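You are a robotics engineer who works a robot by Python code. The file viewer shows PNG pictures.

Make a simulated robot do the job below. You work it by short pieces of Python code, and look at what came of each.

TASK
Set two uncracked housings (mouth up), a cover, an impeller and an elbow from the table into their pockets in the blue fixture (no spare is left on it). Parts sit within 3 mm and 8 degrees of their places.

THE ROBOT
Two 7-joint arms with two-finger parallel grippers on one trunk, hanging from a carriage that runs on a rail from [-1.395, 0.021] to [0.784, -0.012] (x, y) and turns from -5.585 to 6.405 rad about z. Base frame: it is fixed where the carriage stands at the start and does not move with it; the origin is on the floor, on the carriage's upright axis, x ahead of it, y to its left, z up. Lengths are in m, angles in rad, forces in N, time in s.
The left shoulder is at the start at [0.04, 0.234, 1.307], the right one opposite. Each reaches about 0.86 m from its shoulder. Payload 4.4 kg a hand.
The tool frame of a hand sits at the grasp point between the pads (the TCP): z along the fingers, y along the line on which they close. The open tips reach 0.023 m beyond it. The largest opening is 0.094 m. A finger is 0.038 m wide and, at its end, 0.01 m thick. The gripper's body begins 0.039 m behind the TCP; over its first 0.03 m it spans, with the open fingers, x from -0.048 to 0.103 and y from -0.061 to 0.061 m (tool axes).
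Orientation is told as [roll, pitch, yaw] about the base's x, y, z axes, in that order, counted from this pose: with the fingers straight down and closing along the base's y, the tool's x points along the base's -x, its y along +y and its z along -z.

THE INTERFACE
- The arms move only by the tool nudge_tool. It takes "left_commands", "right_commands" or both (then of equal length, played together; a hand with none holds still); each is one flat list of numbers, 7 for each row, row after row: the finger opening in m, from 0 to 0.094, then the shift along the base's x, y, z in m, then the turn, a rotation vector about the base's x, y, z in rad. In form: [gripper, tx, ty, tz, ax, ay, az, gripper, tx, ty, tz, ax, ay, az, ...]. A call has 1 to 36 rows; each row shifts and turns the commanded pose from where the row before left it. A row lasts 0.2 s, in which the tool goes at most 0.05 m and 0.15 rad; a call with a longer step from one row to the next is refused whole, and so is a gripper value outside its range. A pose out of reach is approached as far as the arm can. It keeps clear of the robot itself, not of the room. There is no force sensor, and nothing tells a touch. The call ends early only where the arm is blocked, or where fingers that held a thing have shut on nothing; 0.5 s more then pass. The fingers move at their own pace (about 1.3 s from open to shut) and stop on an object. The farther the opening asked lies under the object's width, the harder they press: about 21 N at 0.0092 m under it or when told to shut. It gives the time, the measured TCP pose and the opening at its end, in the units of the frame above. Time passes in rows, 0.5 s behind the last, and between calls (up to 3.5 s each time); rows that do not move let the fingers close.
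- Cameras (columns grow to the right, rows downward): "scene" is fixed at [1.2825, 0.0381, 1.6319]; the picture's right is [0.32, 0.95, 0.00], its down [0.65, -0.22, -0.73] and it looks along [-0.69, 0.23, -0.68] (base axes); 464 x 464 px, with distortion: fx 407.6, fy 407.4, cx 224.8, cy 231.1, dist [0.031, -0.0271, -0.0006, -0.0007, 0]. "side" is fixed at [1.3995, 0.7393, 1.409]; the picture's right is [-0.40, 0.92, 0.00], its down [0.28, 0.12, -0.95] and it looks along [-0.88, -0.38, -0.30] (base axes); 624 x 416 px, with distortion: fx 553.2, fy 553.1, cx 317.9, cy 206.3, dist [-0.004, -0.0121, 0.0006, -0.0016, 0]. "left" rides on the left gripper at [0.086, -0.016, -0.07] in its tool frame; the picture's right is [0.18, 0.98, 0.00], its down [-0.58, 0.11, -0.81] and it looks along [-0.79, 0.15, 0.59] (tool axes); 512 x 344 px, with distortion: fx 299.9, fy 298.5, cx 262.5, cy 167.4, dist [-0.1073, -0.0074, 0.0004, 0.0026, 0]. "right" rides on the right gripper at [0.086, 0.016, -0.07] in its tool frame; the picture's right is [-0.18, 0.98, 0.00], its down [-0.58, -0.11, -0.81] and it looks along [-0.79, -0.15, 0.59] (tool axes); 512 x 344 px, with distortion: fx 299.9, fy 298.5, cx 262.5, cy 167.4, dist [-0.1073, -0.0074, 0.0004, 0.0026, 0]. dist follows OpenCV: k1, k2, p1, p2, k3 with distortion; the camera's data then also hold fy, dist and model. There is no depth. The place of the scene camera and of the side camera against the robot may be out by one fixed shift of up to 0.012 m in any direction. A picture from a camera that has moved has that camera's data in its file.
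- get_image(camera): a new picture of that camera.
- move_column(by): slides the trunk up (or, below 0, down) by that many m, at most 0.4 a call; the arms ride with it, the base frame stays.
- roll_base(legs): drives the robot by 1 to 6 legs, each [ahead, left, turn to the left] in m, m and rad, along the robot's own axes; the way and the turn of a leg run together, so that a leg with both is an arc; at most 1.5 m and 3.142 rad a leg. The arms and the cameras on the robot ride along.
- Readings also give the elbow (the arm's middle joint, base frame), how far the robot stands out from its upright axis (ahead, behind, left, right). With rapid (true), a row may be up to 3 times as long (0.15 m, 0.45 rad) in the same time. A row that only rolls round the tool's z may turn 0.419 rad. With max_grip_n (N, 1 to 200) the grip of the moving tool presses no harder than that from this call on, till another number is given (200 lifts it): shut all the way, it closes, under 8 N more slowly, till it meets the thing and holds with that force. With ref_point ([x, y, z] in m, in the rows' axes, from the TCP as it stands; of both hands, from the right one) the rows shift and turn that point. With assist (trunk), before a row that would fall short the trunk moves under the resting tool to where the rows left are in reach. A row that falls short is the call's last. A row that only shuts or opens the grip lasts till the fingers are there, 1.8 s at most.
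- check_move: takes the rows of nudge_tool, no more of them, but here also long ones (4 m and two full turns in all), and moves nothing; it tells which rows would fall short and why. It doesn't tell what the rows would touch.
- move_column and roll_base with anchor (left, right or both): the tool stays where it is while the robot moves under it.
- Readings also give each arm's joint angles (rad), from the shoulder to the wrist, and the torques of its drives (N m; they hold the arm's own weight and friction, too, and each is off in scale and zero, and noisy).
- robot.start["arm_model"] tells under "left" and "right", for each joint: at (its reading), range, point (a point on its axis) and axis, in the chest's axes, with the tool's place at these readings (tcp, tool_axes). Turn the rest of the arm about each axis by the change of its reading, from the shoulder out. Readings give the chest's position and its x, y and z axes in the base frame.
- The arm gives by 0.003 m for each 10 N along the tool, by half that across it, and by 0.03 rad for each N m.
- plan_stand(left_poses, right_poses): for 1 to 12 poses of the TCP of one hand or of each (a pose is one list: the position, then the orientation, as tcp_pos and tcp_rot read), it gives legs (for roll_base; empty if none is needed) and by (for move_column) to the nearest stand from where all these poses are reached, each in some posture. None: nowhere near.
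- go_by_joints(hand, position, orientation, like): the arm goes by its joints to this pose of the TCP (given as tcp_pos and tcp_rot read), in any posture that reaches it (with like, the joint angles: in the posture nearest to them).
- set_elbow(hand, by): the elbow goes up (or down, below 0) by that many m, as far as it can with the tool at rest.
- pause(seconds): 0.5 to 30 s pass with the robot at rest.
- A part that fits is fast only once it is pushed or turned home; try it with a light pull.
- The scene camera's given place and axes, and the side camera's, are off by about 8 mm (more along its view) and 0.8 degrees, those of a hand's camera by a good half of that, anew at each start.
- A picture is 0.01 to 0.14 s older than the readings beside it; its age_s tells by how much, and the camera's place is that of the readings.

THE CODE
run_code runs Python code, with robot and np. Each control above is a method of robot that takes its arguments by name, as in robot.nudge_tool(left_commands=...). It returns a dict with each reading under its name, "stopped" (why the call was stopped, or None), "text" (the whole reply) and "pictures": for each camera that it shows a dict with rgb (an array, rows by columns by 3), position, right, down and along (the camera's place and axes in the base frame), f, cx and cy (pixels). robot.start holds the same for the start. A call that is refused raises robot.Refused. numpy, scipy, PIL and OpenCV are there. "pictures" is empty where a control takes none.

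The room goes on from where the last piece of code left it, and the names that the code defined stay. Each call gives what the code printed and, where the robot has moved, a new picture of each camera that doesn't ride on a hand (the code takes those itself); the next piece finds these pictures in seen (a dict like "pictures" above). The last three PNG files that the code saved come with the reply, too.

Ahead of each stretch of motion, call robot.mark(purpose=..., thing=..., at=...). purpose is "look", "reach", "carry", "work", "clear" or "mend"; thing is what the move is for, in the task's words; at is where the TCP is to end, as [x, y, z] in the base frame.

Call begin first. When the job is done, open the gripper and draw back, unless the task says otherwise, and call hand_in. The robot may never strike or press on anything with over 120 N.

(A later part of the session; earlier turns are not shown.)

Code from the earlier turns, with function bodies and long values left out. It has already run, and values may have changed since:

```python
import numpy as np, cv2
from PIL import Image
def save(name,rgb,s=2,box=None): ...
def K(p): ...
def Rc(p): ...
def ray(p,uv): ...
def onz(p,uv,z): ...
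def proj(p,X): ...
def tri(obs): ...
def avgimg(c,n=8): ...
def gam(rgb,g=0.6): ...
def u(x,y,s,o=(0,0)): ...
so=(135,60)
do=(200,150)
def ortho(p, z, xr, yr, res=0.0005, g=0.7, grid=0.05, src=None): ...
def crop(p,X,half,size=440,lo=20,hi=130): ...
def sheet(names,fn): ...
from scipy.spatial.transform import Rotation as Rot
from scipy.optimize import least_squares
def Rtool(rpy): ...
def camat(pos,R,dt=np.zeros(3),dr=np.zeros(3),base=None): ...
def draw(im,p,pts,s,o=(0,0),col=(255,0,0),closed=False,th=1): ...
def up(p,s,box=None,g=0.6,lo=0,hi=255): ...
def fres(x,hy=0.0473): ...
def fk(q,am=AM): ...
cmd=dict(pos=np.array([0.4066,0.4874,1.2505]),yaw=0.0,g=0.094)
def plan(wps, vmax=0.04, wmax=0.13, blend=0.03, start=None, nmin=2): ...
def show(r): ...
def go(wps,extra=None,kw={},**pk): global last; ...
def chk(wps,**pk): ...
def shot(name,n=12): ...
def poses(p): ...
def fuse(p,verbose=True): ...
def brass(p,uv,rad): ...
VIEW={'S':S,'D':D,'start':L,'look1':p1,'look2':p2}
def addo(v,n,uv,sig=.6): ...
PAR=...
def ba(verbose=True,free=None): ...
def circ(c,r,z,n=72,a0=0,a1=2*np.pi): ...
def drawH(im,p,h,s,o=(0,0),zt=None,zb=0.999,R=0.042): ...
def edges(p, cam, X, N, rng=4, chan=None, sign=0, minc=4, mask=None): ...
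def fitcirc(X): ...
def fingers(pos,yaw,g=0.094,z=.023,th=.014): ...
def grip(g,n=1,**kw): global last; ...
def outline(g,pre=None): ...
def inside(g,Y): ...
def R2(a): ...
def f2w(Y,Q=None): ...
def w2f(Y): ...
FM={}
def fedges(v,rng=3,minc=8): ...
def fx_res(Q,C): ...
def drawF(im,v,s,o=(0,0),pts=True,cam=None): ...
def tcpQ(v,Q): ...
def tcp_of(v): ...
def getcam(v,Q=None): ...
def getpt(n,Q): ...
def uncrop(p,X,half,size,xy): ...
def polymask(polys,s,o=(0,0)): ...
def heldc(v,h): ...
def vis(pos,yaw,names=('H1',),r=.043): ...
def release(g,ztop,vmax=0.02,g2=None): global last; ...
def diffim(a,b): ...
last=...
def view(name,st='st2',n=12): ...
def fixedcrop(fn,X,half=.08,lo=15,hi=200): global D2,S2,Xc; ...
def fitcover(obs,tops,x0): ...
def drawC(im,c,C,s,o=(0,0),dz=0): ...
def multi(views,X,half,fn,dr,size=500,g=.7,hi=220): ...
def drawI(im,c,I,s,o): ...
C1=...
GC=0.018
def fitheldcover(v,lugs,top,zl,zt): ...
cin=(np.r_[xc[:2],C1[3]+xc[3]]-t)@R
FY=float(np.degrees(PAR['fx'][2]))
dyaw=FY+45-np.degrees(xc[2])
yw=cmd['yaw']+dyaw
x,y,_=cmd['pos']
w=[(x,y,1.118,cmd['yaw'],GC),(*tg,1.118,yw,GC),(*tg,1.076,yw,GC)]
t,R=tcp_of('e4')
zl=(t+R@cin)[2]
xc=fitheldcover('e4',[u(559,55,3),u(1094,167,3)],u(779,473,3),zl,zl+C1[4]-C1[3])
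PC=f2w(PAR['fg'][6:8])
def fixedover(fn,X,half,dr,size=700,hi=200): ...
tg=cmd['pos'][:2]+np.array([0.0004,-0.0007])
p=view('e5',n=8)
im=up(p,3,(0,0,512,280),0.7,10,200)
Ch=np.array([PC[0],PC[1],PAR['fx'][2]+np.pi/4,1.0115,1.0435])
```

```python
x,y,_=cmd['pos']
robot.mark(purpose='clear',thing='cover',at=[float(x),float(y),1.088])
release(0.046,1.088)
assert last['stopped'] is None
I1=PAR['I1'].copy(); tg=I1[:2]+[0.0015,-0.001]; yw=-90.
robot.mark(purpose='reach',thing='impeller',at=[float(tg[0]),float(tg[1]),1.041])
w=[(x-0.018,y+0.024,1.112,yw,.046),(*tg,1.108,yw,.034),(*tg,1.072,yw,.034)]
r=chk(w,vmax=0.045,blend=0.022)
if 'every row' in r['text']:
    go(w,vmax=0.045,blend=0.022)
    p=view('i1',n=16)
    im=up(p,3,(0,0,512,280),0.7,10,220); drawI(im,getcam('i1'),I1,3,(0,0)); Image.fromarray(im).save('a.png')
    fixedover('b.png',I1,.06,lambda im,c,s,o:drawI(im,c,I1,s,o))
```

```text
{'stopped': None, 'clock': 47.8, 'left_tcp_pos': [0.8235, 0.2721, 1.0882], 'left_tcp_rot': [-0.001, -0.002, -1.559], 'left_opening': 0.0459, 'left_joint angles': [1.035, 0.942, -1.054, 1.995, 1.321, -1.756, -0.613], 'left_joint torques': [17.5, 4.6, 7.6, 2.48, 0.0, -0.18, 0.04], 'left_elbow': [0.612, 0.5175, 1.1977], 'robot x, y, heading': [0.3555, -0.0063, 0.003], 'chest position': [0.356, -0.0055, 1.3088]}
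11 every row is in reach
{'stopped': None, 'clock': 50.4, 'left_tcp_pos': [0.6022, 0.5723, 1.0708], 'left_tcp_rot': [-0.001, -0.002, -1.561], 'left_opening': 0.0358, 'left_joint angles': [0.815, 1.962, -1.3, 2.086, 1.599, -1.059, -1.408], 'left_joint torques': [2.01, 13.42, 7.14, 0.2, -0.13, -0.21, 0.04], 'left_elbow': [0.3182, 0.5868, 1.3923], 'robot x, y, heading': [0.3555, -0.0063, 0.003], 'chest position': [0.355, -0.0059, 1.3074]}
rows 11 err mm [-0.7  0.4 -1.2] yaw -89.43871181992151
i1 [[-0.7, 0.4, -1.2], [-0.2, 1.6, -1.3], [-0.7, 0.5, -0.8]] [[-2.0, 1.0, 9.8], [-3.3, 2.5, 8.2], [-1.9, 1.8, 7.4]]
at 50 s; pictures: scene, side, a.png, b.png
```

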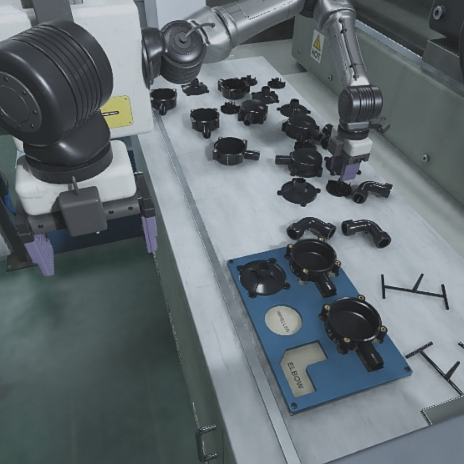

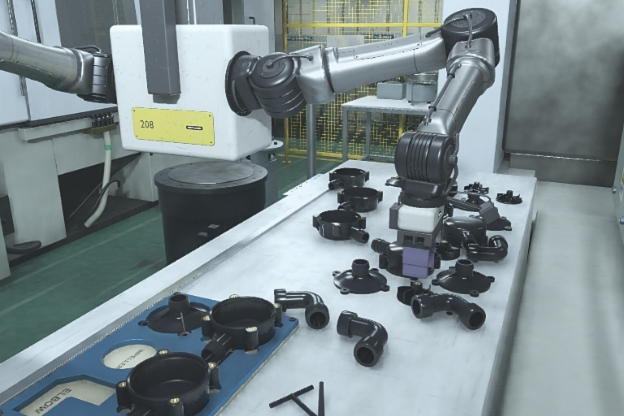

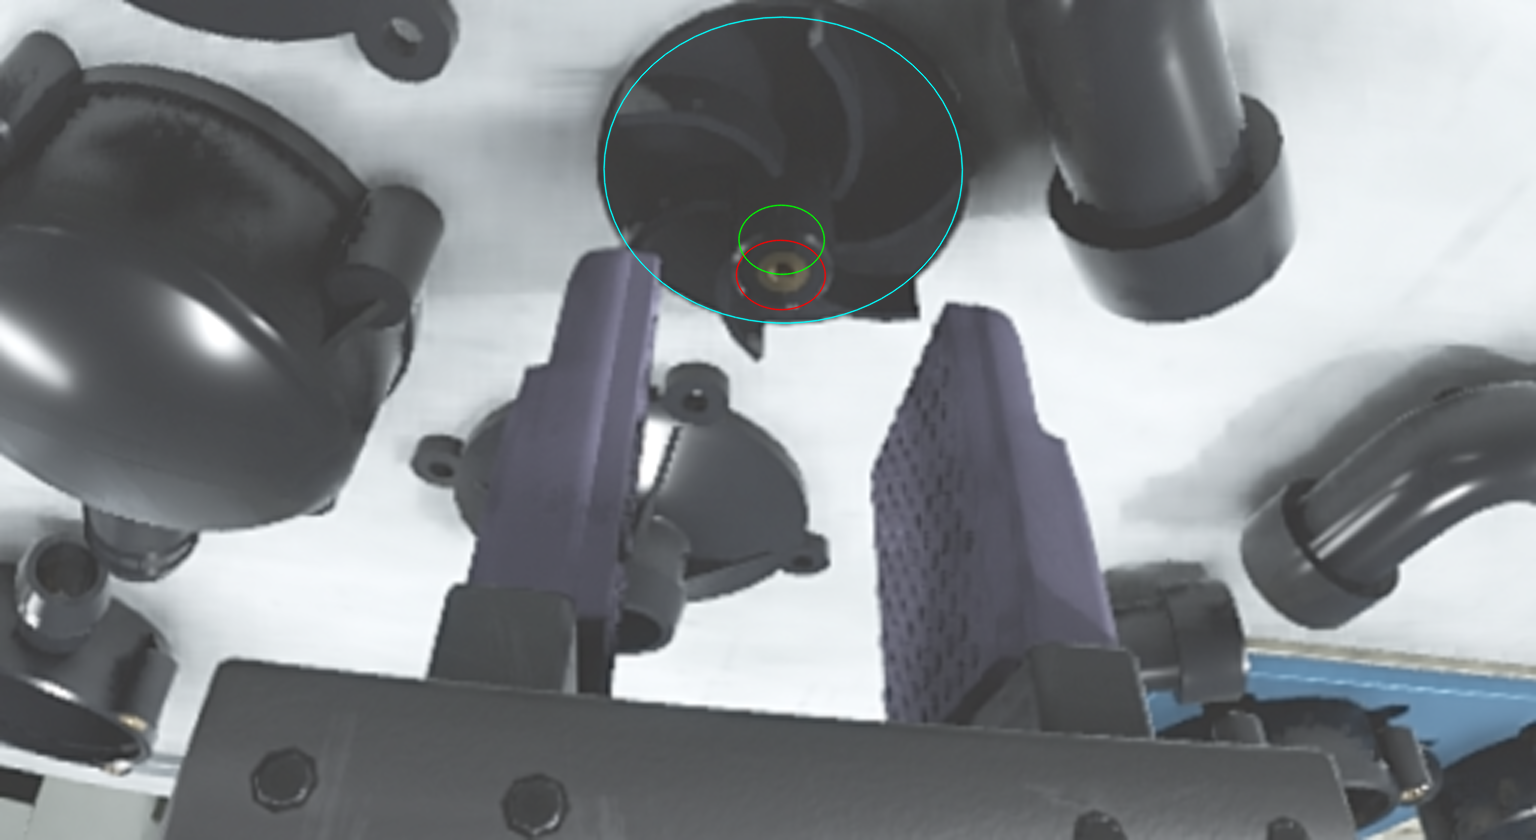

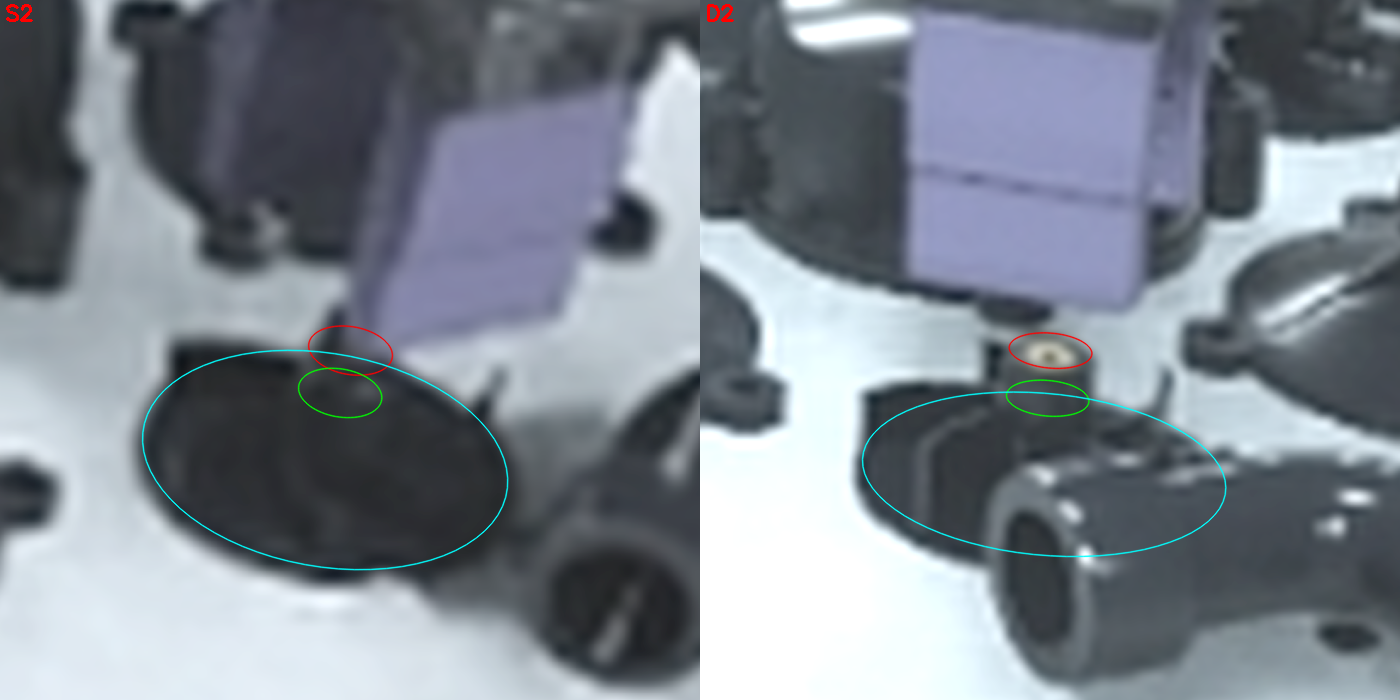

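```python
addo('i1','I1',u(783,271,3),.5)
addo('e5','scA',u(427,475,3),.7)
FM['e5']=(polymask([[(1140,330),(1250,250),(1536,250),(1536,610),(1140,560)]],3),(3,4)); print(fedges('e5',3))
ba(False); I1=PAR['I1'].copy(); t,R=tcp_of('i1'); print(I1,t,cmd['pos'])
c=getcam('i1')
for xy in[(759,357),(917,317),(817,42)]:
    print(xy,[(z,round(float(np.linalg.norm(onz(c,[u(*xy,3)],z)[0,:2]-I1[:2]))*1000,1)) for z in(1.012,1.014,1.016,1.018,1.02)])
Xi=np.array([0.6017,0.5729,1.0263])
print(tri([(c,u(759,357,3)),(getcam('S'),uncrop(getcam('S'),Xi,.06,700,(172,343))),(getcam('D'),uncrop(getcam('D'),Xi,.06,700,(164,394)))]))
print(tri([(c,u(917,317,3)),(getcam('D'),uncrop(getcam('D'),Xi,.06,700,(220,450)))]))
Image.fromarray(up(VIEW['i1'],8,(190,0,335,125),1,10,70)).save('a.png')
t5,R5=tcp_of('e5'); print('cover at release',t5+R5@cin,f2w(PAR['fg'][6:8]))
```

```text
46
[0.6016765  0.57316036 1.02628739] [0.6014697  0.57264402 1.07133738] [0.60285155 0.5719247  1.072     ]
(759, 357) [(1.012, 33.5), (1.014, 31.5), (1.016, 29.5), (1.018, 27.6), (1.02, 25.6)]
(917, 317) [(1.012, 33.4), (1.014, 31.9), (1.016, 30.5), (1.018, 29.1), (1.02, 27.8)]
(817, 42) [(1.012, 30.8), (1.014, 31.8), (1.016, 32.7), (1.018, 33.7), (1.02, 34.6)]
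(array([0.59930625, 0.54349731, 1.0195434 ]), [array([-6.3,  3.7]), array([0.7, 4.3]), array([ 2.2, -4.5])])
(array([0.62896811, 0.55833922, 1.01626411]), [array([-0.7,  2. ]), array([0.5, 0.5])])
cover at release [0.82267249 0.27161617 1.0103998 ] [0.82306161 0.27194978]
at 50 s; pictures: a.png
```

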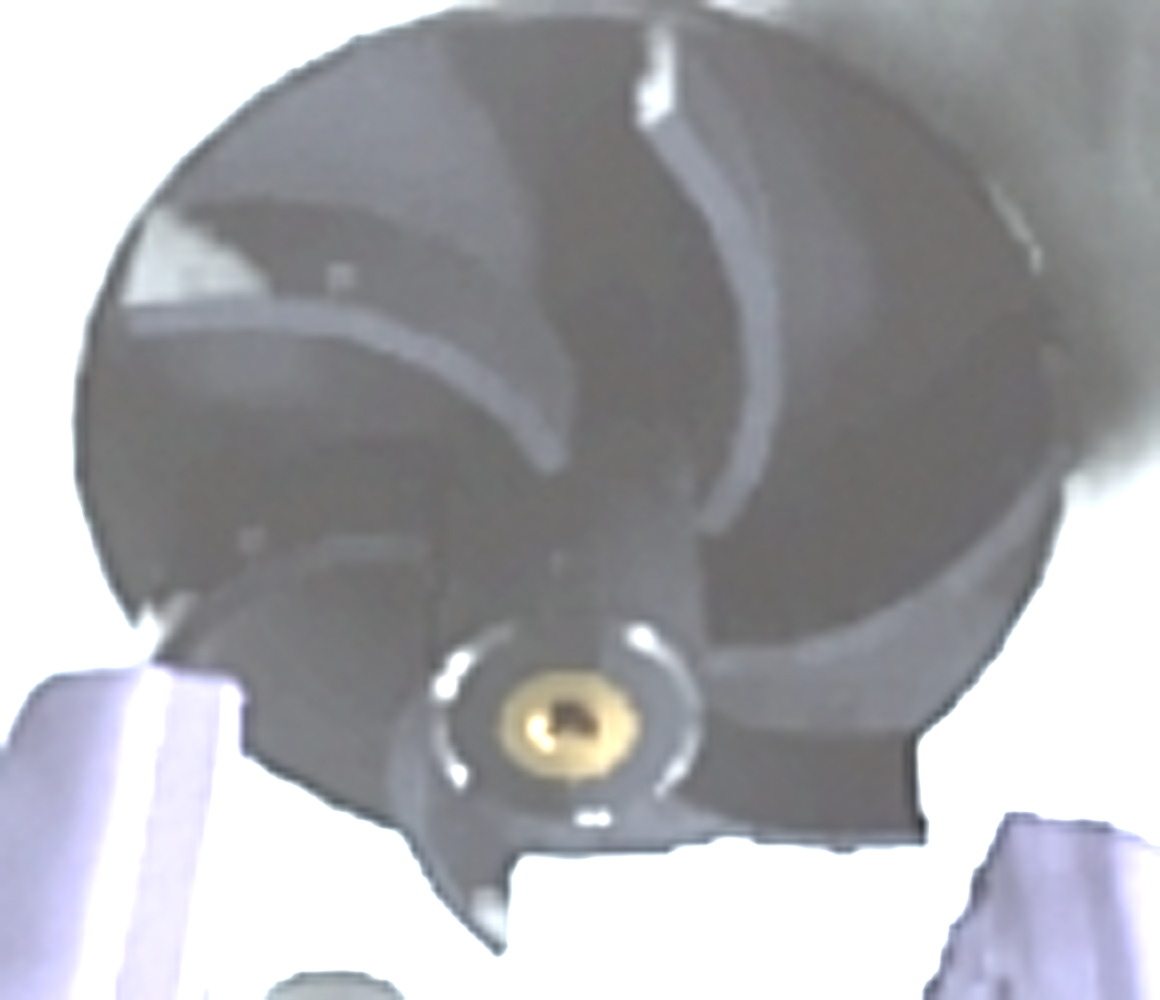

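```python
print([(z,round(float(np.linalg.norm(onz(c,[u(550,465,8,(190,0))],z)[0,:2]-I1[:2]))*1000,1)) for z in(1.012,1.014,1.016,1.018,1.02)])
tg=cmd['pos'][:2]+(I1[:2]-t[:2])*.7; yw=cmd['yaw']
go([(*tg,1.0408,yw,.028)],vmax=0.012)
p=view('i2',n=6)
pr=proj(getcam('i2'),I1)[0]; b=brass(p,pr,11); print(pr,b)
GI=0.0
if np.linalg.norm(pr-b)<6:
    grip(GI)
    p=view('i3',n=12)
im=up(p,3,(0,0,512,280),0.7,10,160); drawI(im,getcam(p['name']),I1,3,(0,0)); Image.fromarray(im).save('a.png')
fixedover('b.png',I1,.06,None)
```

```text
[(1.012, 8.4), (1.014, 9.7), (1.016, 11.0), (1.018, 12.3), (1.02, 13.6)]
{'stopped': None, 'clock': 51.8, 'left_tcp_pos': [0.6015, 0.5722, 1.0402], 'left_tcp_rot': [-0.004, -0.003, -1.565], 'left_opening': 0.0287, 'left_joint angles': [0.784, 1.92, -1.353, 2.068, 1.545, -0.99, -1.381], 'left_joint torques': [2.35, 13.42, 6.33, 0.05, -0.1, -0.05, 0.05], 'left_elbow': [0.3296, 0.5913, 1.3845], 'robot x, y, heading': [0.3555, -0.0063, 0.003], 'chest position': [0.355, -0.0059, 1.3074]}
rows 5 err mm [-1.5 -0.1 -0.6] yaw -89.66789493797383
i2 [[-1.5, -0.1, -0.6], [-1.4, -0.9, -0.6], [-2.3, -1.3, -0.8]] [[-3.0, 4.0, 5.8], [-2.5, 3.4, 7.6], [-1.8, 4.9, 5.0]]
[261.57303436 138.30899581] (np.float64(262.5073155546332), np.float64(137.82017225277576))
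{'stopped': None, 'clock': 52.7, 'left_tcp_pos': [0.6015, 0.5721, 1.0401], 'left_tcp_rot': [-0.004, -0.003, -1.565], 'left_opening': 0.0141, 'left_joint angles': [0.784, 1.92, -1.353, 2.068, 1.545, -0.988, -1.379], 'left_joint torques': [2.89, 13.83, 6.65, 0.29, -0.05, -0.11, -0.01], 'left_elbow': [0.3296, 0.5913, 1.3845], 'robot x, y, heading': [0.3555, -0.0063, 0.003], 'chest position': [0.355, -0.0059, 1.3074]}
i3 [[-1.5, -0.2, -0.7], [-1.4, -0.9, -0.8], [-1.9, -1.4, -0.8]] [[-3.0, 4.0, 5.8], [-2.4, 3.4, 7.6], [-2.2, 2.9, 7.0]]
at 53 s; pictures: scene, side, a.png, b.png
```

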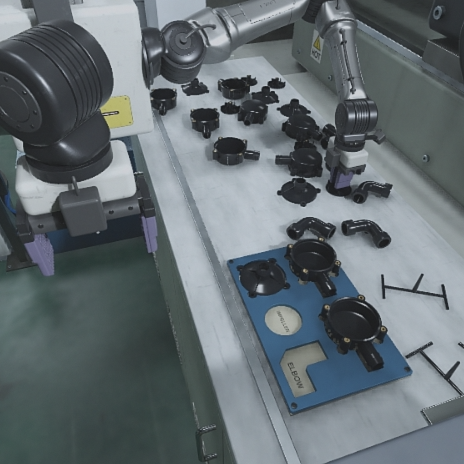

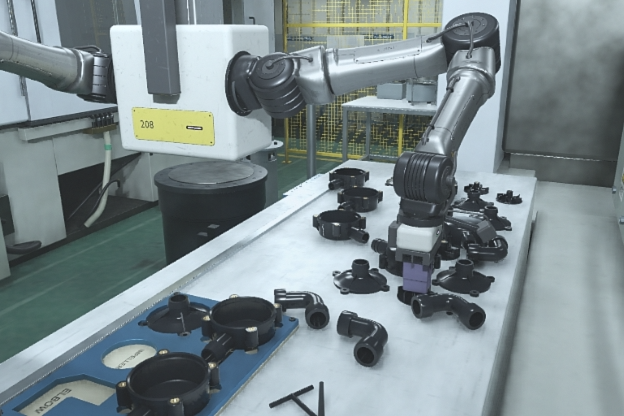

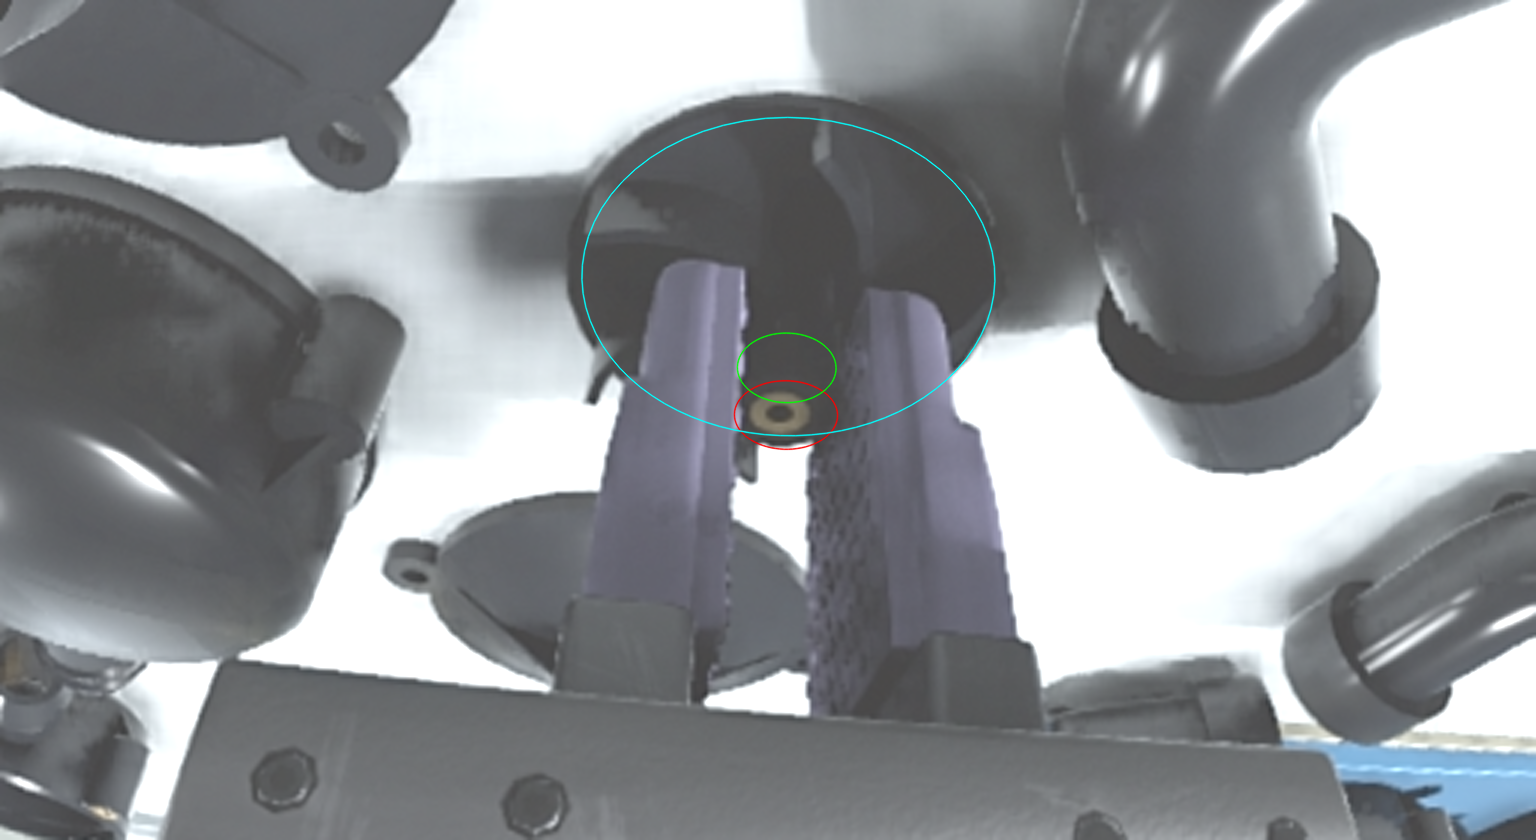

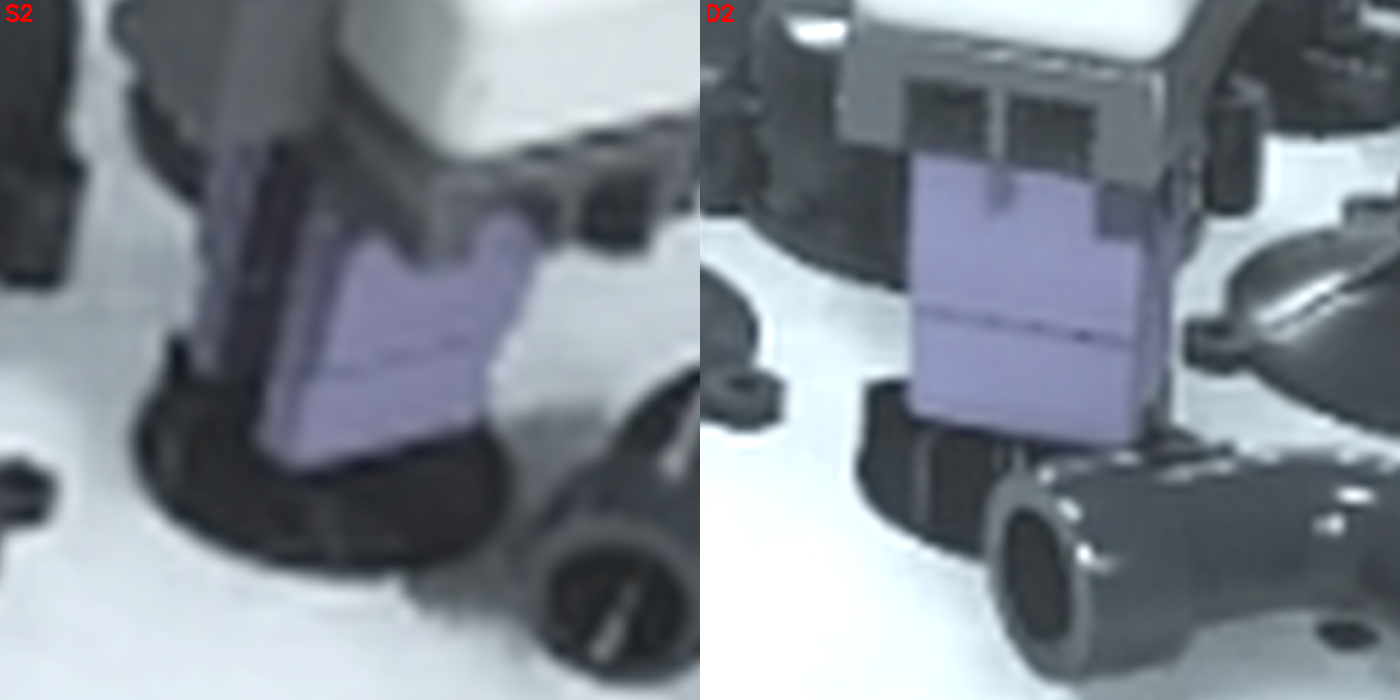

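```python
addo('i2','I1',b,.6); ba(False); I1=PAR['I1'].copy()
t,R=tcp_of('i3'); iin=(onz(getcam('i3'),[u(780,413,3)],I1[2])[0]-t)@R; print(iin*1000,I1)
PI=f2w(PAR['fg'][11:13]); tg=PI-(R@iin)[:2]-np.array([-0.0015,0.0012]); print(PI,tg)
robot.mark(purpose='carry',thing='impeller',at=[float(tg[0]),float(tg[1]),1.046])
x,y,_=cmd['pos']
w=[(x,y,1.12,yw,GI),(*tg,1.12,yw,GI),(*tg,1.068,yw,GI)]
r=chk(w,vmax=0.043,blend=0.027)
if 'every row' in r['text']:
    go(w,vmax=0.043,blend=0.027)
    p=view('i4',n=12)
    im=up(p,3,(0,0,512,280),0.7,10,220); drawF(im,'i4',3); t,R=tcp_of('i4'); drawI(im,getcam('i4'),t+R@iin,3,(0,0)); Image.fromarray(im).save('a.png')
```

```text
[ 1.51038557  0.02016257 14.04645684] [0.60177998 0.57320667 1.02622912]
[0.92778831 0.2702595 ] [0.92931764 0.26757945]
15 every row is in reach
{'stopped': None, 'clock': 56.1, 'left_tcp_pos': [0.9279, 0.2672, 1.0699], 'left_tcp_rot': [-0.002, -0.003, -1.565], 'left_opening': 0.0141, 'left_joint angles': [1.14, 0.745, -1.121, 1.573, 1.258, -1.712, -0.831], 'left_joint torques': [21.44, 3.62, 7.99, 3.09, 0.01, -0.09, -0.05], 'left_elbow': [0.6716, 0.4624, 1.1968], 'robot x, y, heading': [0.3555, -0.0063, 0.003], 'chest position': [0.3551, -0.0055, 1.307]}
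rows 15 err mm [-1.4 -0.4  1.9] yaw -89.66789493797383
i4 [[-1.4, -0.4, 1.9], [-0.6, 1.2, 1.7], [-1.1, -0.6, 2.7]] [[-3.0, 2.0, 5.8], [-3.7, 2.6, 8.8], [-1.6, 1.3, 5.1]]
at 56 s; pictures: scene, side, a.png
```

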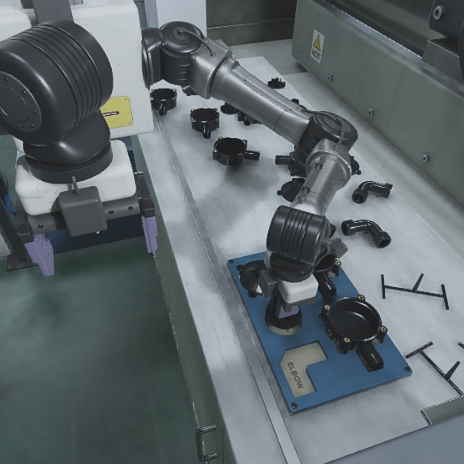

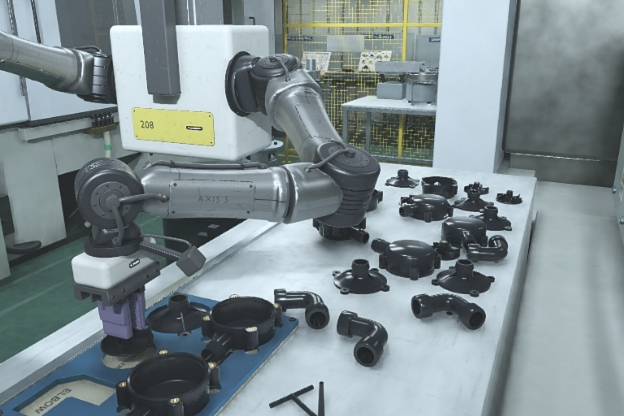

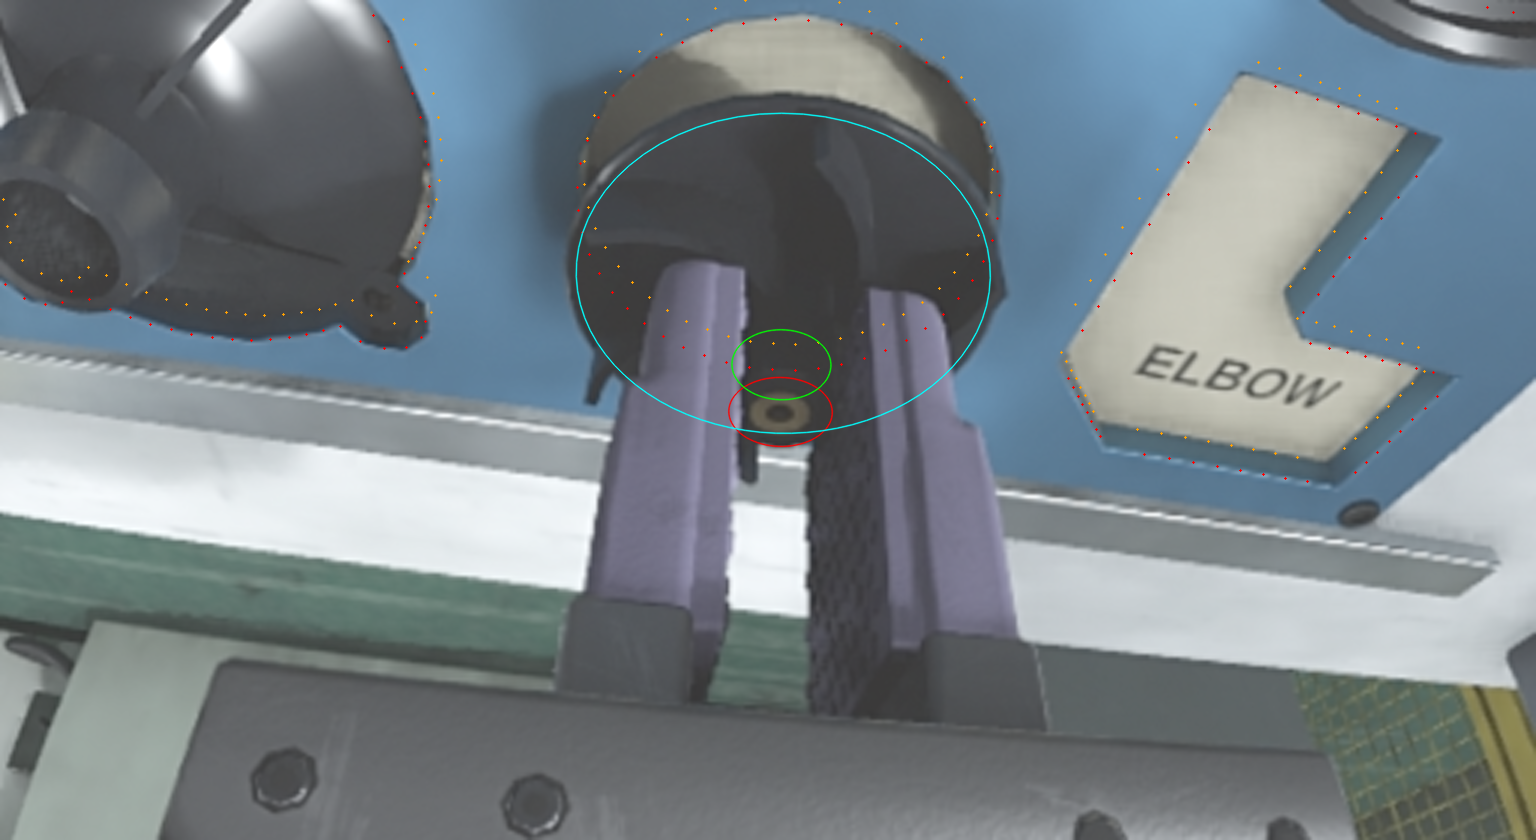

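```python
FM['i4']=(polymask([[(1040,60),(1470,80),(1470,495),(1040,470)],[(665,0),(930,0),(930,85),(665,85)]],3),(3,4))
print(fedges('i4',3.5)); ba(False)
t3,R3=tcp_of('i3'); iin=(onz(getcam('i3'),[u(780,413,3)],PAR['I1'][2])[0]-t3)@R3
t,R=tcp_of('i4'); PI=f2w(PAR['fg'][11:13]); c=t+R@(iin+[0,0,.025]); d=PI-c[:2]; print(c,PI,d*1000,t,cmd['pos'],t3)
assert np.linalg.norm(d)<0.0035
tg=cmd['pos'][:2]+d; zt=cmd['pos'][2]-(t[2]-(t3[2]+0.006)); print(zt)
go([(*tg,1.062,yw,GI),(*tg,zt,yw,GI)],blend=0.003,vmax=0.008)
p=view('i5',n=8)
im=up(p,3,(0,0,512,280),0.7,10,220); drawF(im,'i5',3); t,R=tcp_of('i5'); drawI(im,getcam('i5'),t+R@iin,3,(0,0)); Image.fromarray(im).save('a.png')
fixedover('b.png',[*PI,1.015],.06,None)
```

```text
59
[0.92769776 0.26932671 1.03065148] [0.92772599 0.27021907] [0.02823174 0.8923607 ] [0.92772684 0.26798183 1.06974303] [0.92931764 0.26757945 1.068     ] [0.6008899  0.57211074 1.04027879]
1.0445357597156402
{'stopped': None, 'clock': 57.4, 'left_tcp_pos': [0.9281, 0.2683, 1.0466], 'left_tcp_rot': [-0.002, -0.003, -1.565], 'left_opening': 0.0131, 'left_joint angles': [1.105, 0.742, -1.131, 1.557, 1.232, -1.672, -0.841], 'left_joint torques': [20.31, 3.73, 6.39, 2.14, -0.22, -0.22, 0.0], 'left_elbow': [0.6638, 0.4593, 1.1854], 'robot x, y, heading': [0.3555, -0.0063, 0.003], 'chest position': [0.3553, -0.0053, 1.307]}
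rows 5 err mm [-1.2 -0.2  2.1] yaw -89.66789493797383
i5 [[-1.2, -0.2, 2.1], [-0.6, 0.7, 2.0], [-1.2, -0.1, 2.3]] [[-3.0, 2.0, 5.8], [-2.0, -0.2, 7.9], [-1.6, 1.1, 7.5]]
at 57 s; pictures: scene, side, a.png, b.png
```

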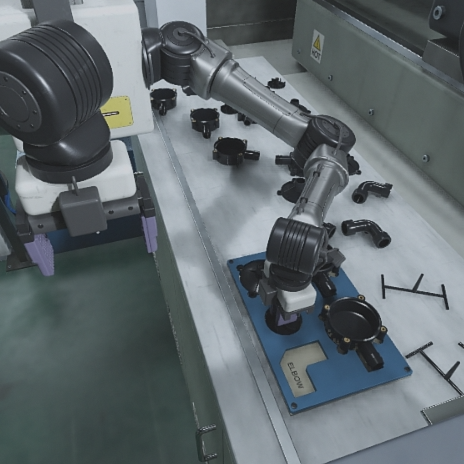

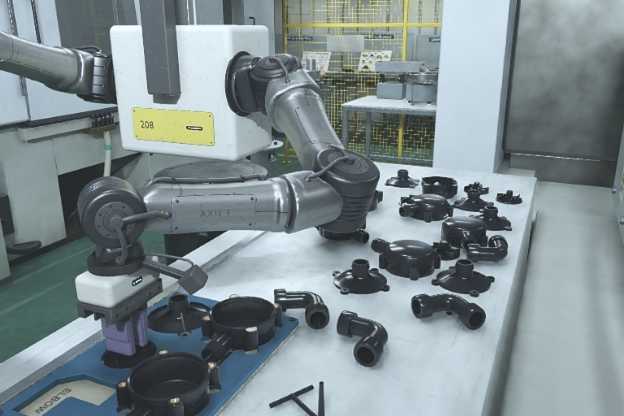

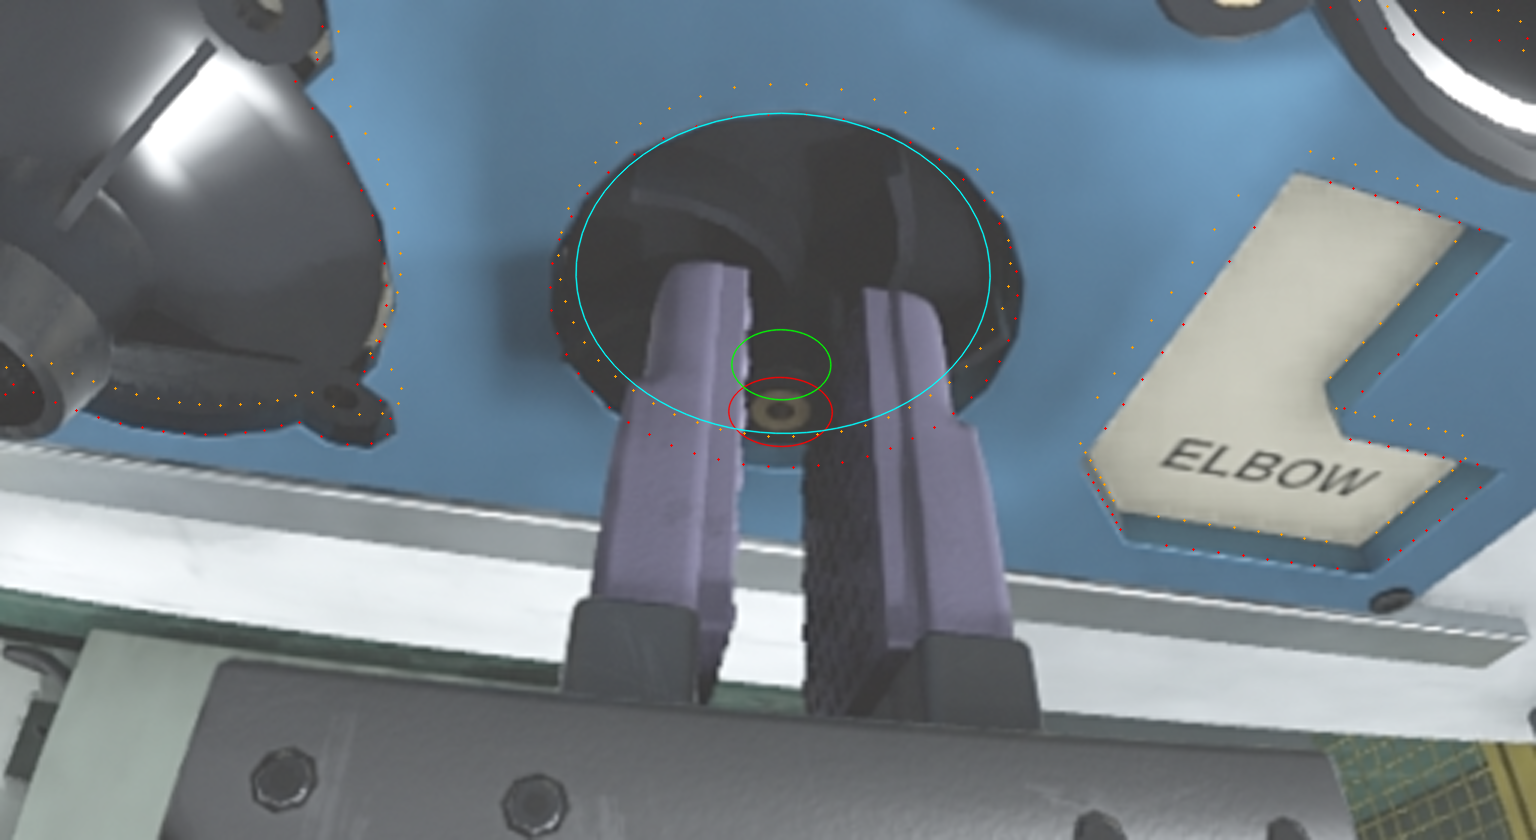

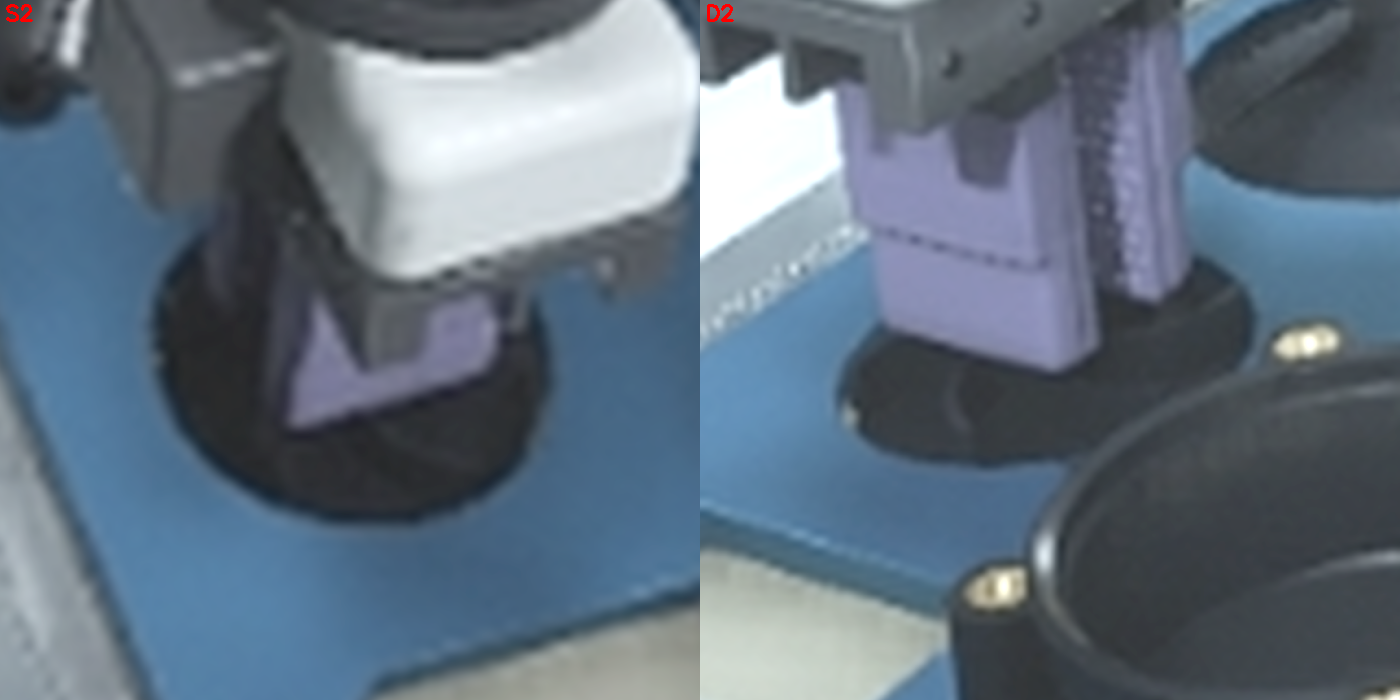

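```python
FM['i5']=(polymask([[(1070,160),(1530,200),(1530,585),(1070,560)]],3),(4,)); print(fedges('i5',3.5)); ba(False)
t,R=tcp_of('i5'); print('impeller',t+R@(iin+[0,0,.025]),f2w(PAR['fg'][11:13]))
m1,e=tri([(getcam('c1'),u(1240,155,3)),(getcam('S'),u(1048,843,5,so))]); print(m1,e)
m2,e=tri([(getcam('d1'),u(152,395,3)),(getcam('d2'),u(92,624,3)),(getcam('S'),u(1242,915,5,so)),(getcam('D'),u(664,824,4,do))]); print(m2,e)
Lg=np.linalg.norm(m2-m1)/np.sqrt(2); a=np.arctan2(*(m2-m1)[1::-1])-3*np.pi/4; print(Lg,np.degrees(a))
E2=np.r_[m1[:2]-Lg*np.array([np.cos(a),np.sin(a)]),1.0165,0,0,a]; print(E2)
EG=np.array([Lg,.025,.0135,.0167,.015])
def ering(c,ax,r,n=32):
    a=np.linspace(0,2*np.pi,n); b=np.cross([0,0,1.],ax); return np.array(c)+r*(np.cos(a)[:,None]*b+np.sin(a)[:,None]*np.array([0,0,1.]))
def ecurves(g):
    Lg,rb,rt,rc,lc=g; out=[]
    for ax in(np.array([1.,0,0]),np.array([0,1.,0])): out+=[ering(ax*Lg,ax,rc),ering(ax*(Lg-lc),ax,rc),ering(ax*(Lg-lc),ax,rt)]
    for th in np.linspace(0,np.pi/2,5): out.append(ering([rb-rb*np.sin(th),rb-rb*np.cos(th),0],np.array([-np.cos(th),np.sin(th),0]),rt))
    return out
def drawE(im,c,E,s,o=(0,0)):
    R=Rot.from_euler('xyz',E[3:]).as_matrix()
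    for i,k in enumerate(ecurves(EG)): draw(im,c,E[:3]+k@R.T,s,o,(255,0,0) if i in(0,1,3,4) else (0,255,0))
multi(['c1','i1','d1','S','D','start'],E2[:3]+[.02,-.02,0],.055,'a.png',lambda im,c,s,o:drawE(im,c,E2,s,o))
print(PAR['fg'])
```

```text
49
impeller [0.92750241 0.27026502 1.00701839] [0.92772554 0.2702006 ]
[0.75256903 0.49906386 1.01759425] [array([-0.1, -0.1]), array([ 0., -0.])]
[0.81925185 0.55622332 1.01766563] [array([-0.2,  1.2]), array([ 1.1, -2. ]), array([ 0.5, -0.1]), array([-0.2, -0.6])]
0.0621039735496296 -94.39733392244429
[ 0.75733071  0.56098502  1.0165      0.          0.         -1.64754428]
[ 0.15765363  0.04506958  0.04871642  0.009065    0.01446946  0.08433499 -0.00002635 -0.10677818  0.0471737   0.04919109  0.0088661   0.10473205 -0.10674857
  0.03404035  0.1816709  -0.12858746  0.01900815  0.06330554  0.02106823]
at 57 s; pictures: a.png
```

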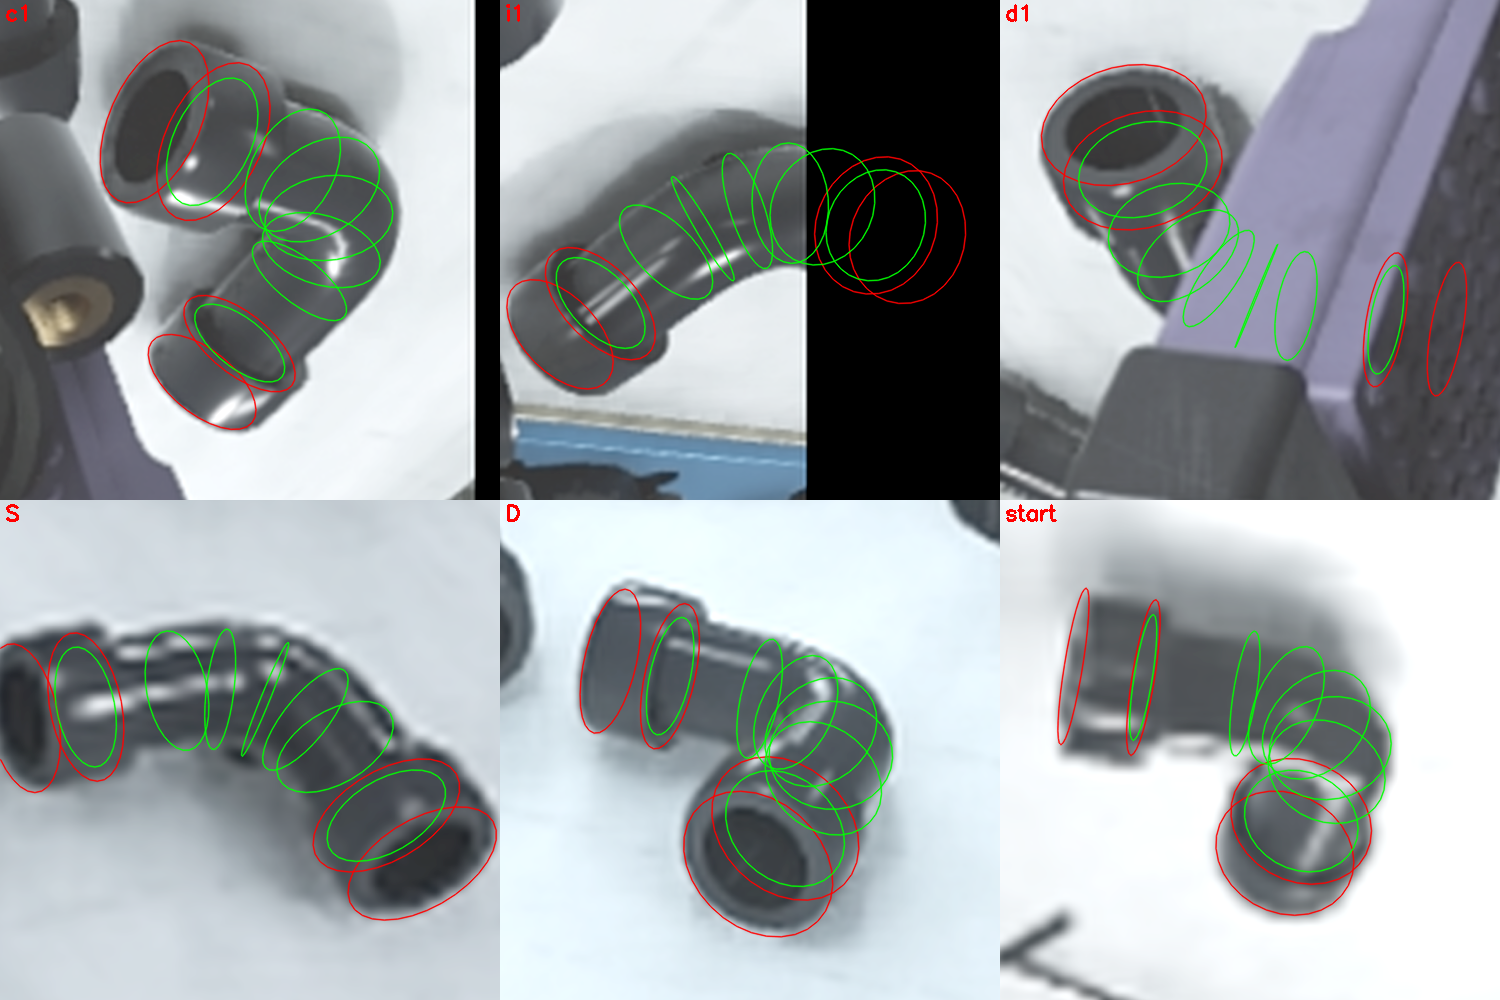

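```python
EG=np.array([.0616,.025,.014,.0172,.015]); E2[2]=1.0174
x,y,_=cmd['pos']
robot.mark(purpose='clear',thing='impeller',at=[float(x),float(y),1.085])
release(0.030,1.085,g2=0.034)
assert last['stopped'] is None
S0=0.046; GE=E2[:2]+S0*np.array([np.cos(E2[5]),np.sin(E2[5])]); tg=GE+[0.0017,-0.0007]; yw=float(np.degrees(E2[5])-0.4); print(tg,yw)
robot.mark(purpose='reach',thing='elbow',at=[float(tg[0]),float(tg[1]),1.034])
w=[(x-0.016,y+0.022,1.11,yw,.04),(*tg,1.108,yw,.054),(*tg,1.074,yw,.054)]
r=chk(w,vmax=0.045,blend=0.022)
if 'every row' in r['text']:
    go(w,vmax=0.045,blend=0.022)
    p=view('k1',n=12)
    im=up(p,3,(0,0,512,280),0.7,10,220); drawE(im,getcam('k1'),E2,3,(0,0)); Image.fromarray(im).save('a.png')
    fixedover('b.png',E2[:3]+[.02,-.02,0],.07,lambda im,c,s,o:drawE(im,c,E2,s,o))
```

```text
{'stopped': None, 'clock': 59.4, 'left_tcp_pos': [0.9278, 0.2706, 1.0854], 'left_tcp_rot': [-0.002, -0.003, -1.565], 'left_opening': 0.0343, 'left_joint angles': [1.155, 0.75, -1.105, 1.585, 1.271, -1.742, -0.827], 'left_joint torques': [21.92, 2.91, 7.81, 2.68, -0.05, -0.12, -0.02], 'left_elbow': [0.6691, 0.4633, 1.2013], 'robot x, y, heading': [0.3555, -0.0063, 0.003], 'chest position': [0.3551, -0.0054, 1.3069]}
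[0.75550377 0.51442043] -94.7973339224443
10 every row is in reach
{'stopped': None, 'clock': 61.8, 'left_tcp_pos': [0.7552, 0.5155, 1.0728], 'left_tcp_rot': [-0.001, -0.005, -1.648], 'left_opening': 0.0541, 'left_joint angles': [0.853, 1.51, -1.026, 1.878, 1.485, -1.419, -1.286], 'left_joint torques': [10.3, 11.83, 8.07, 0.98, -0.11, -0.15, 0.05], 'left_elbow': [0.4423, 0.5998, 1.2891], 'robot x, y, heading': [0.3555, -0.0063, 0.003], 'chest position': [0.3551, -0.0054, 1.307]}
rows 10 err mm [-0.3  1.1 -1.2] yaw -94.42344463755967
k1 [[-0.3, 1.1, -1.2], [-1.4, 1.3, -1.0], [-1.3, 0.8, -1.3]] [[-4.9, 1.4, 6.5], [-6.4, 3.4, 6.5], [-4.9, 1.6, 5.9]]
at 62 s; pictures: scene, side, a.png, b.png
```

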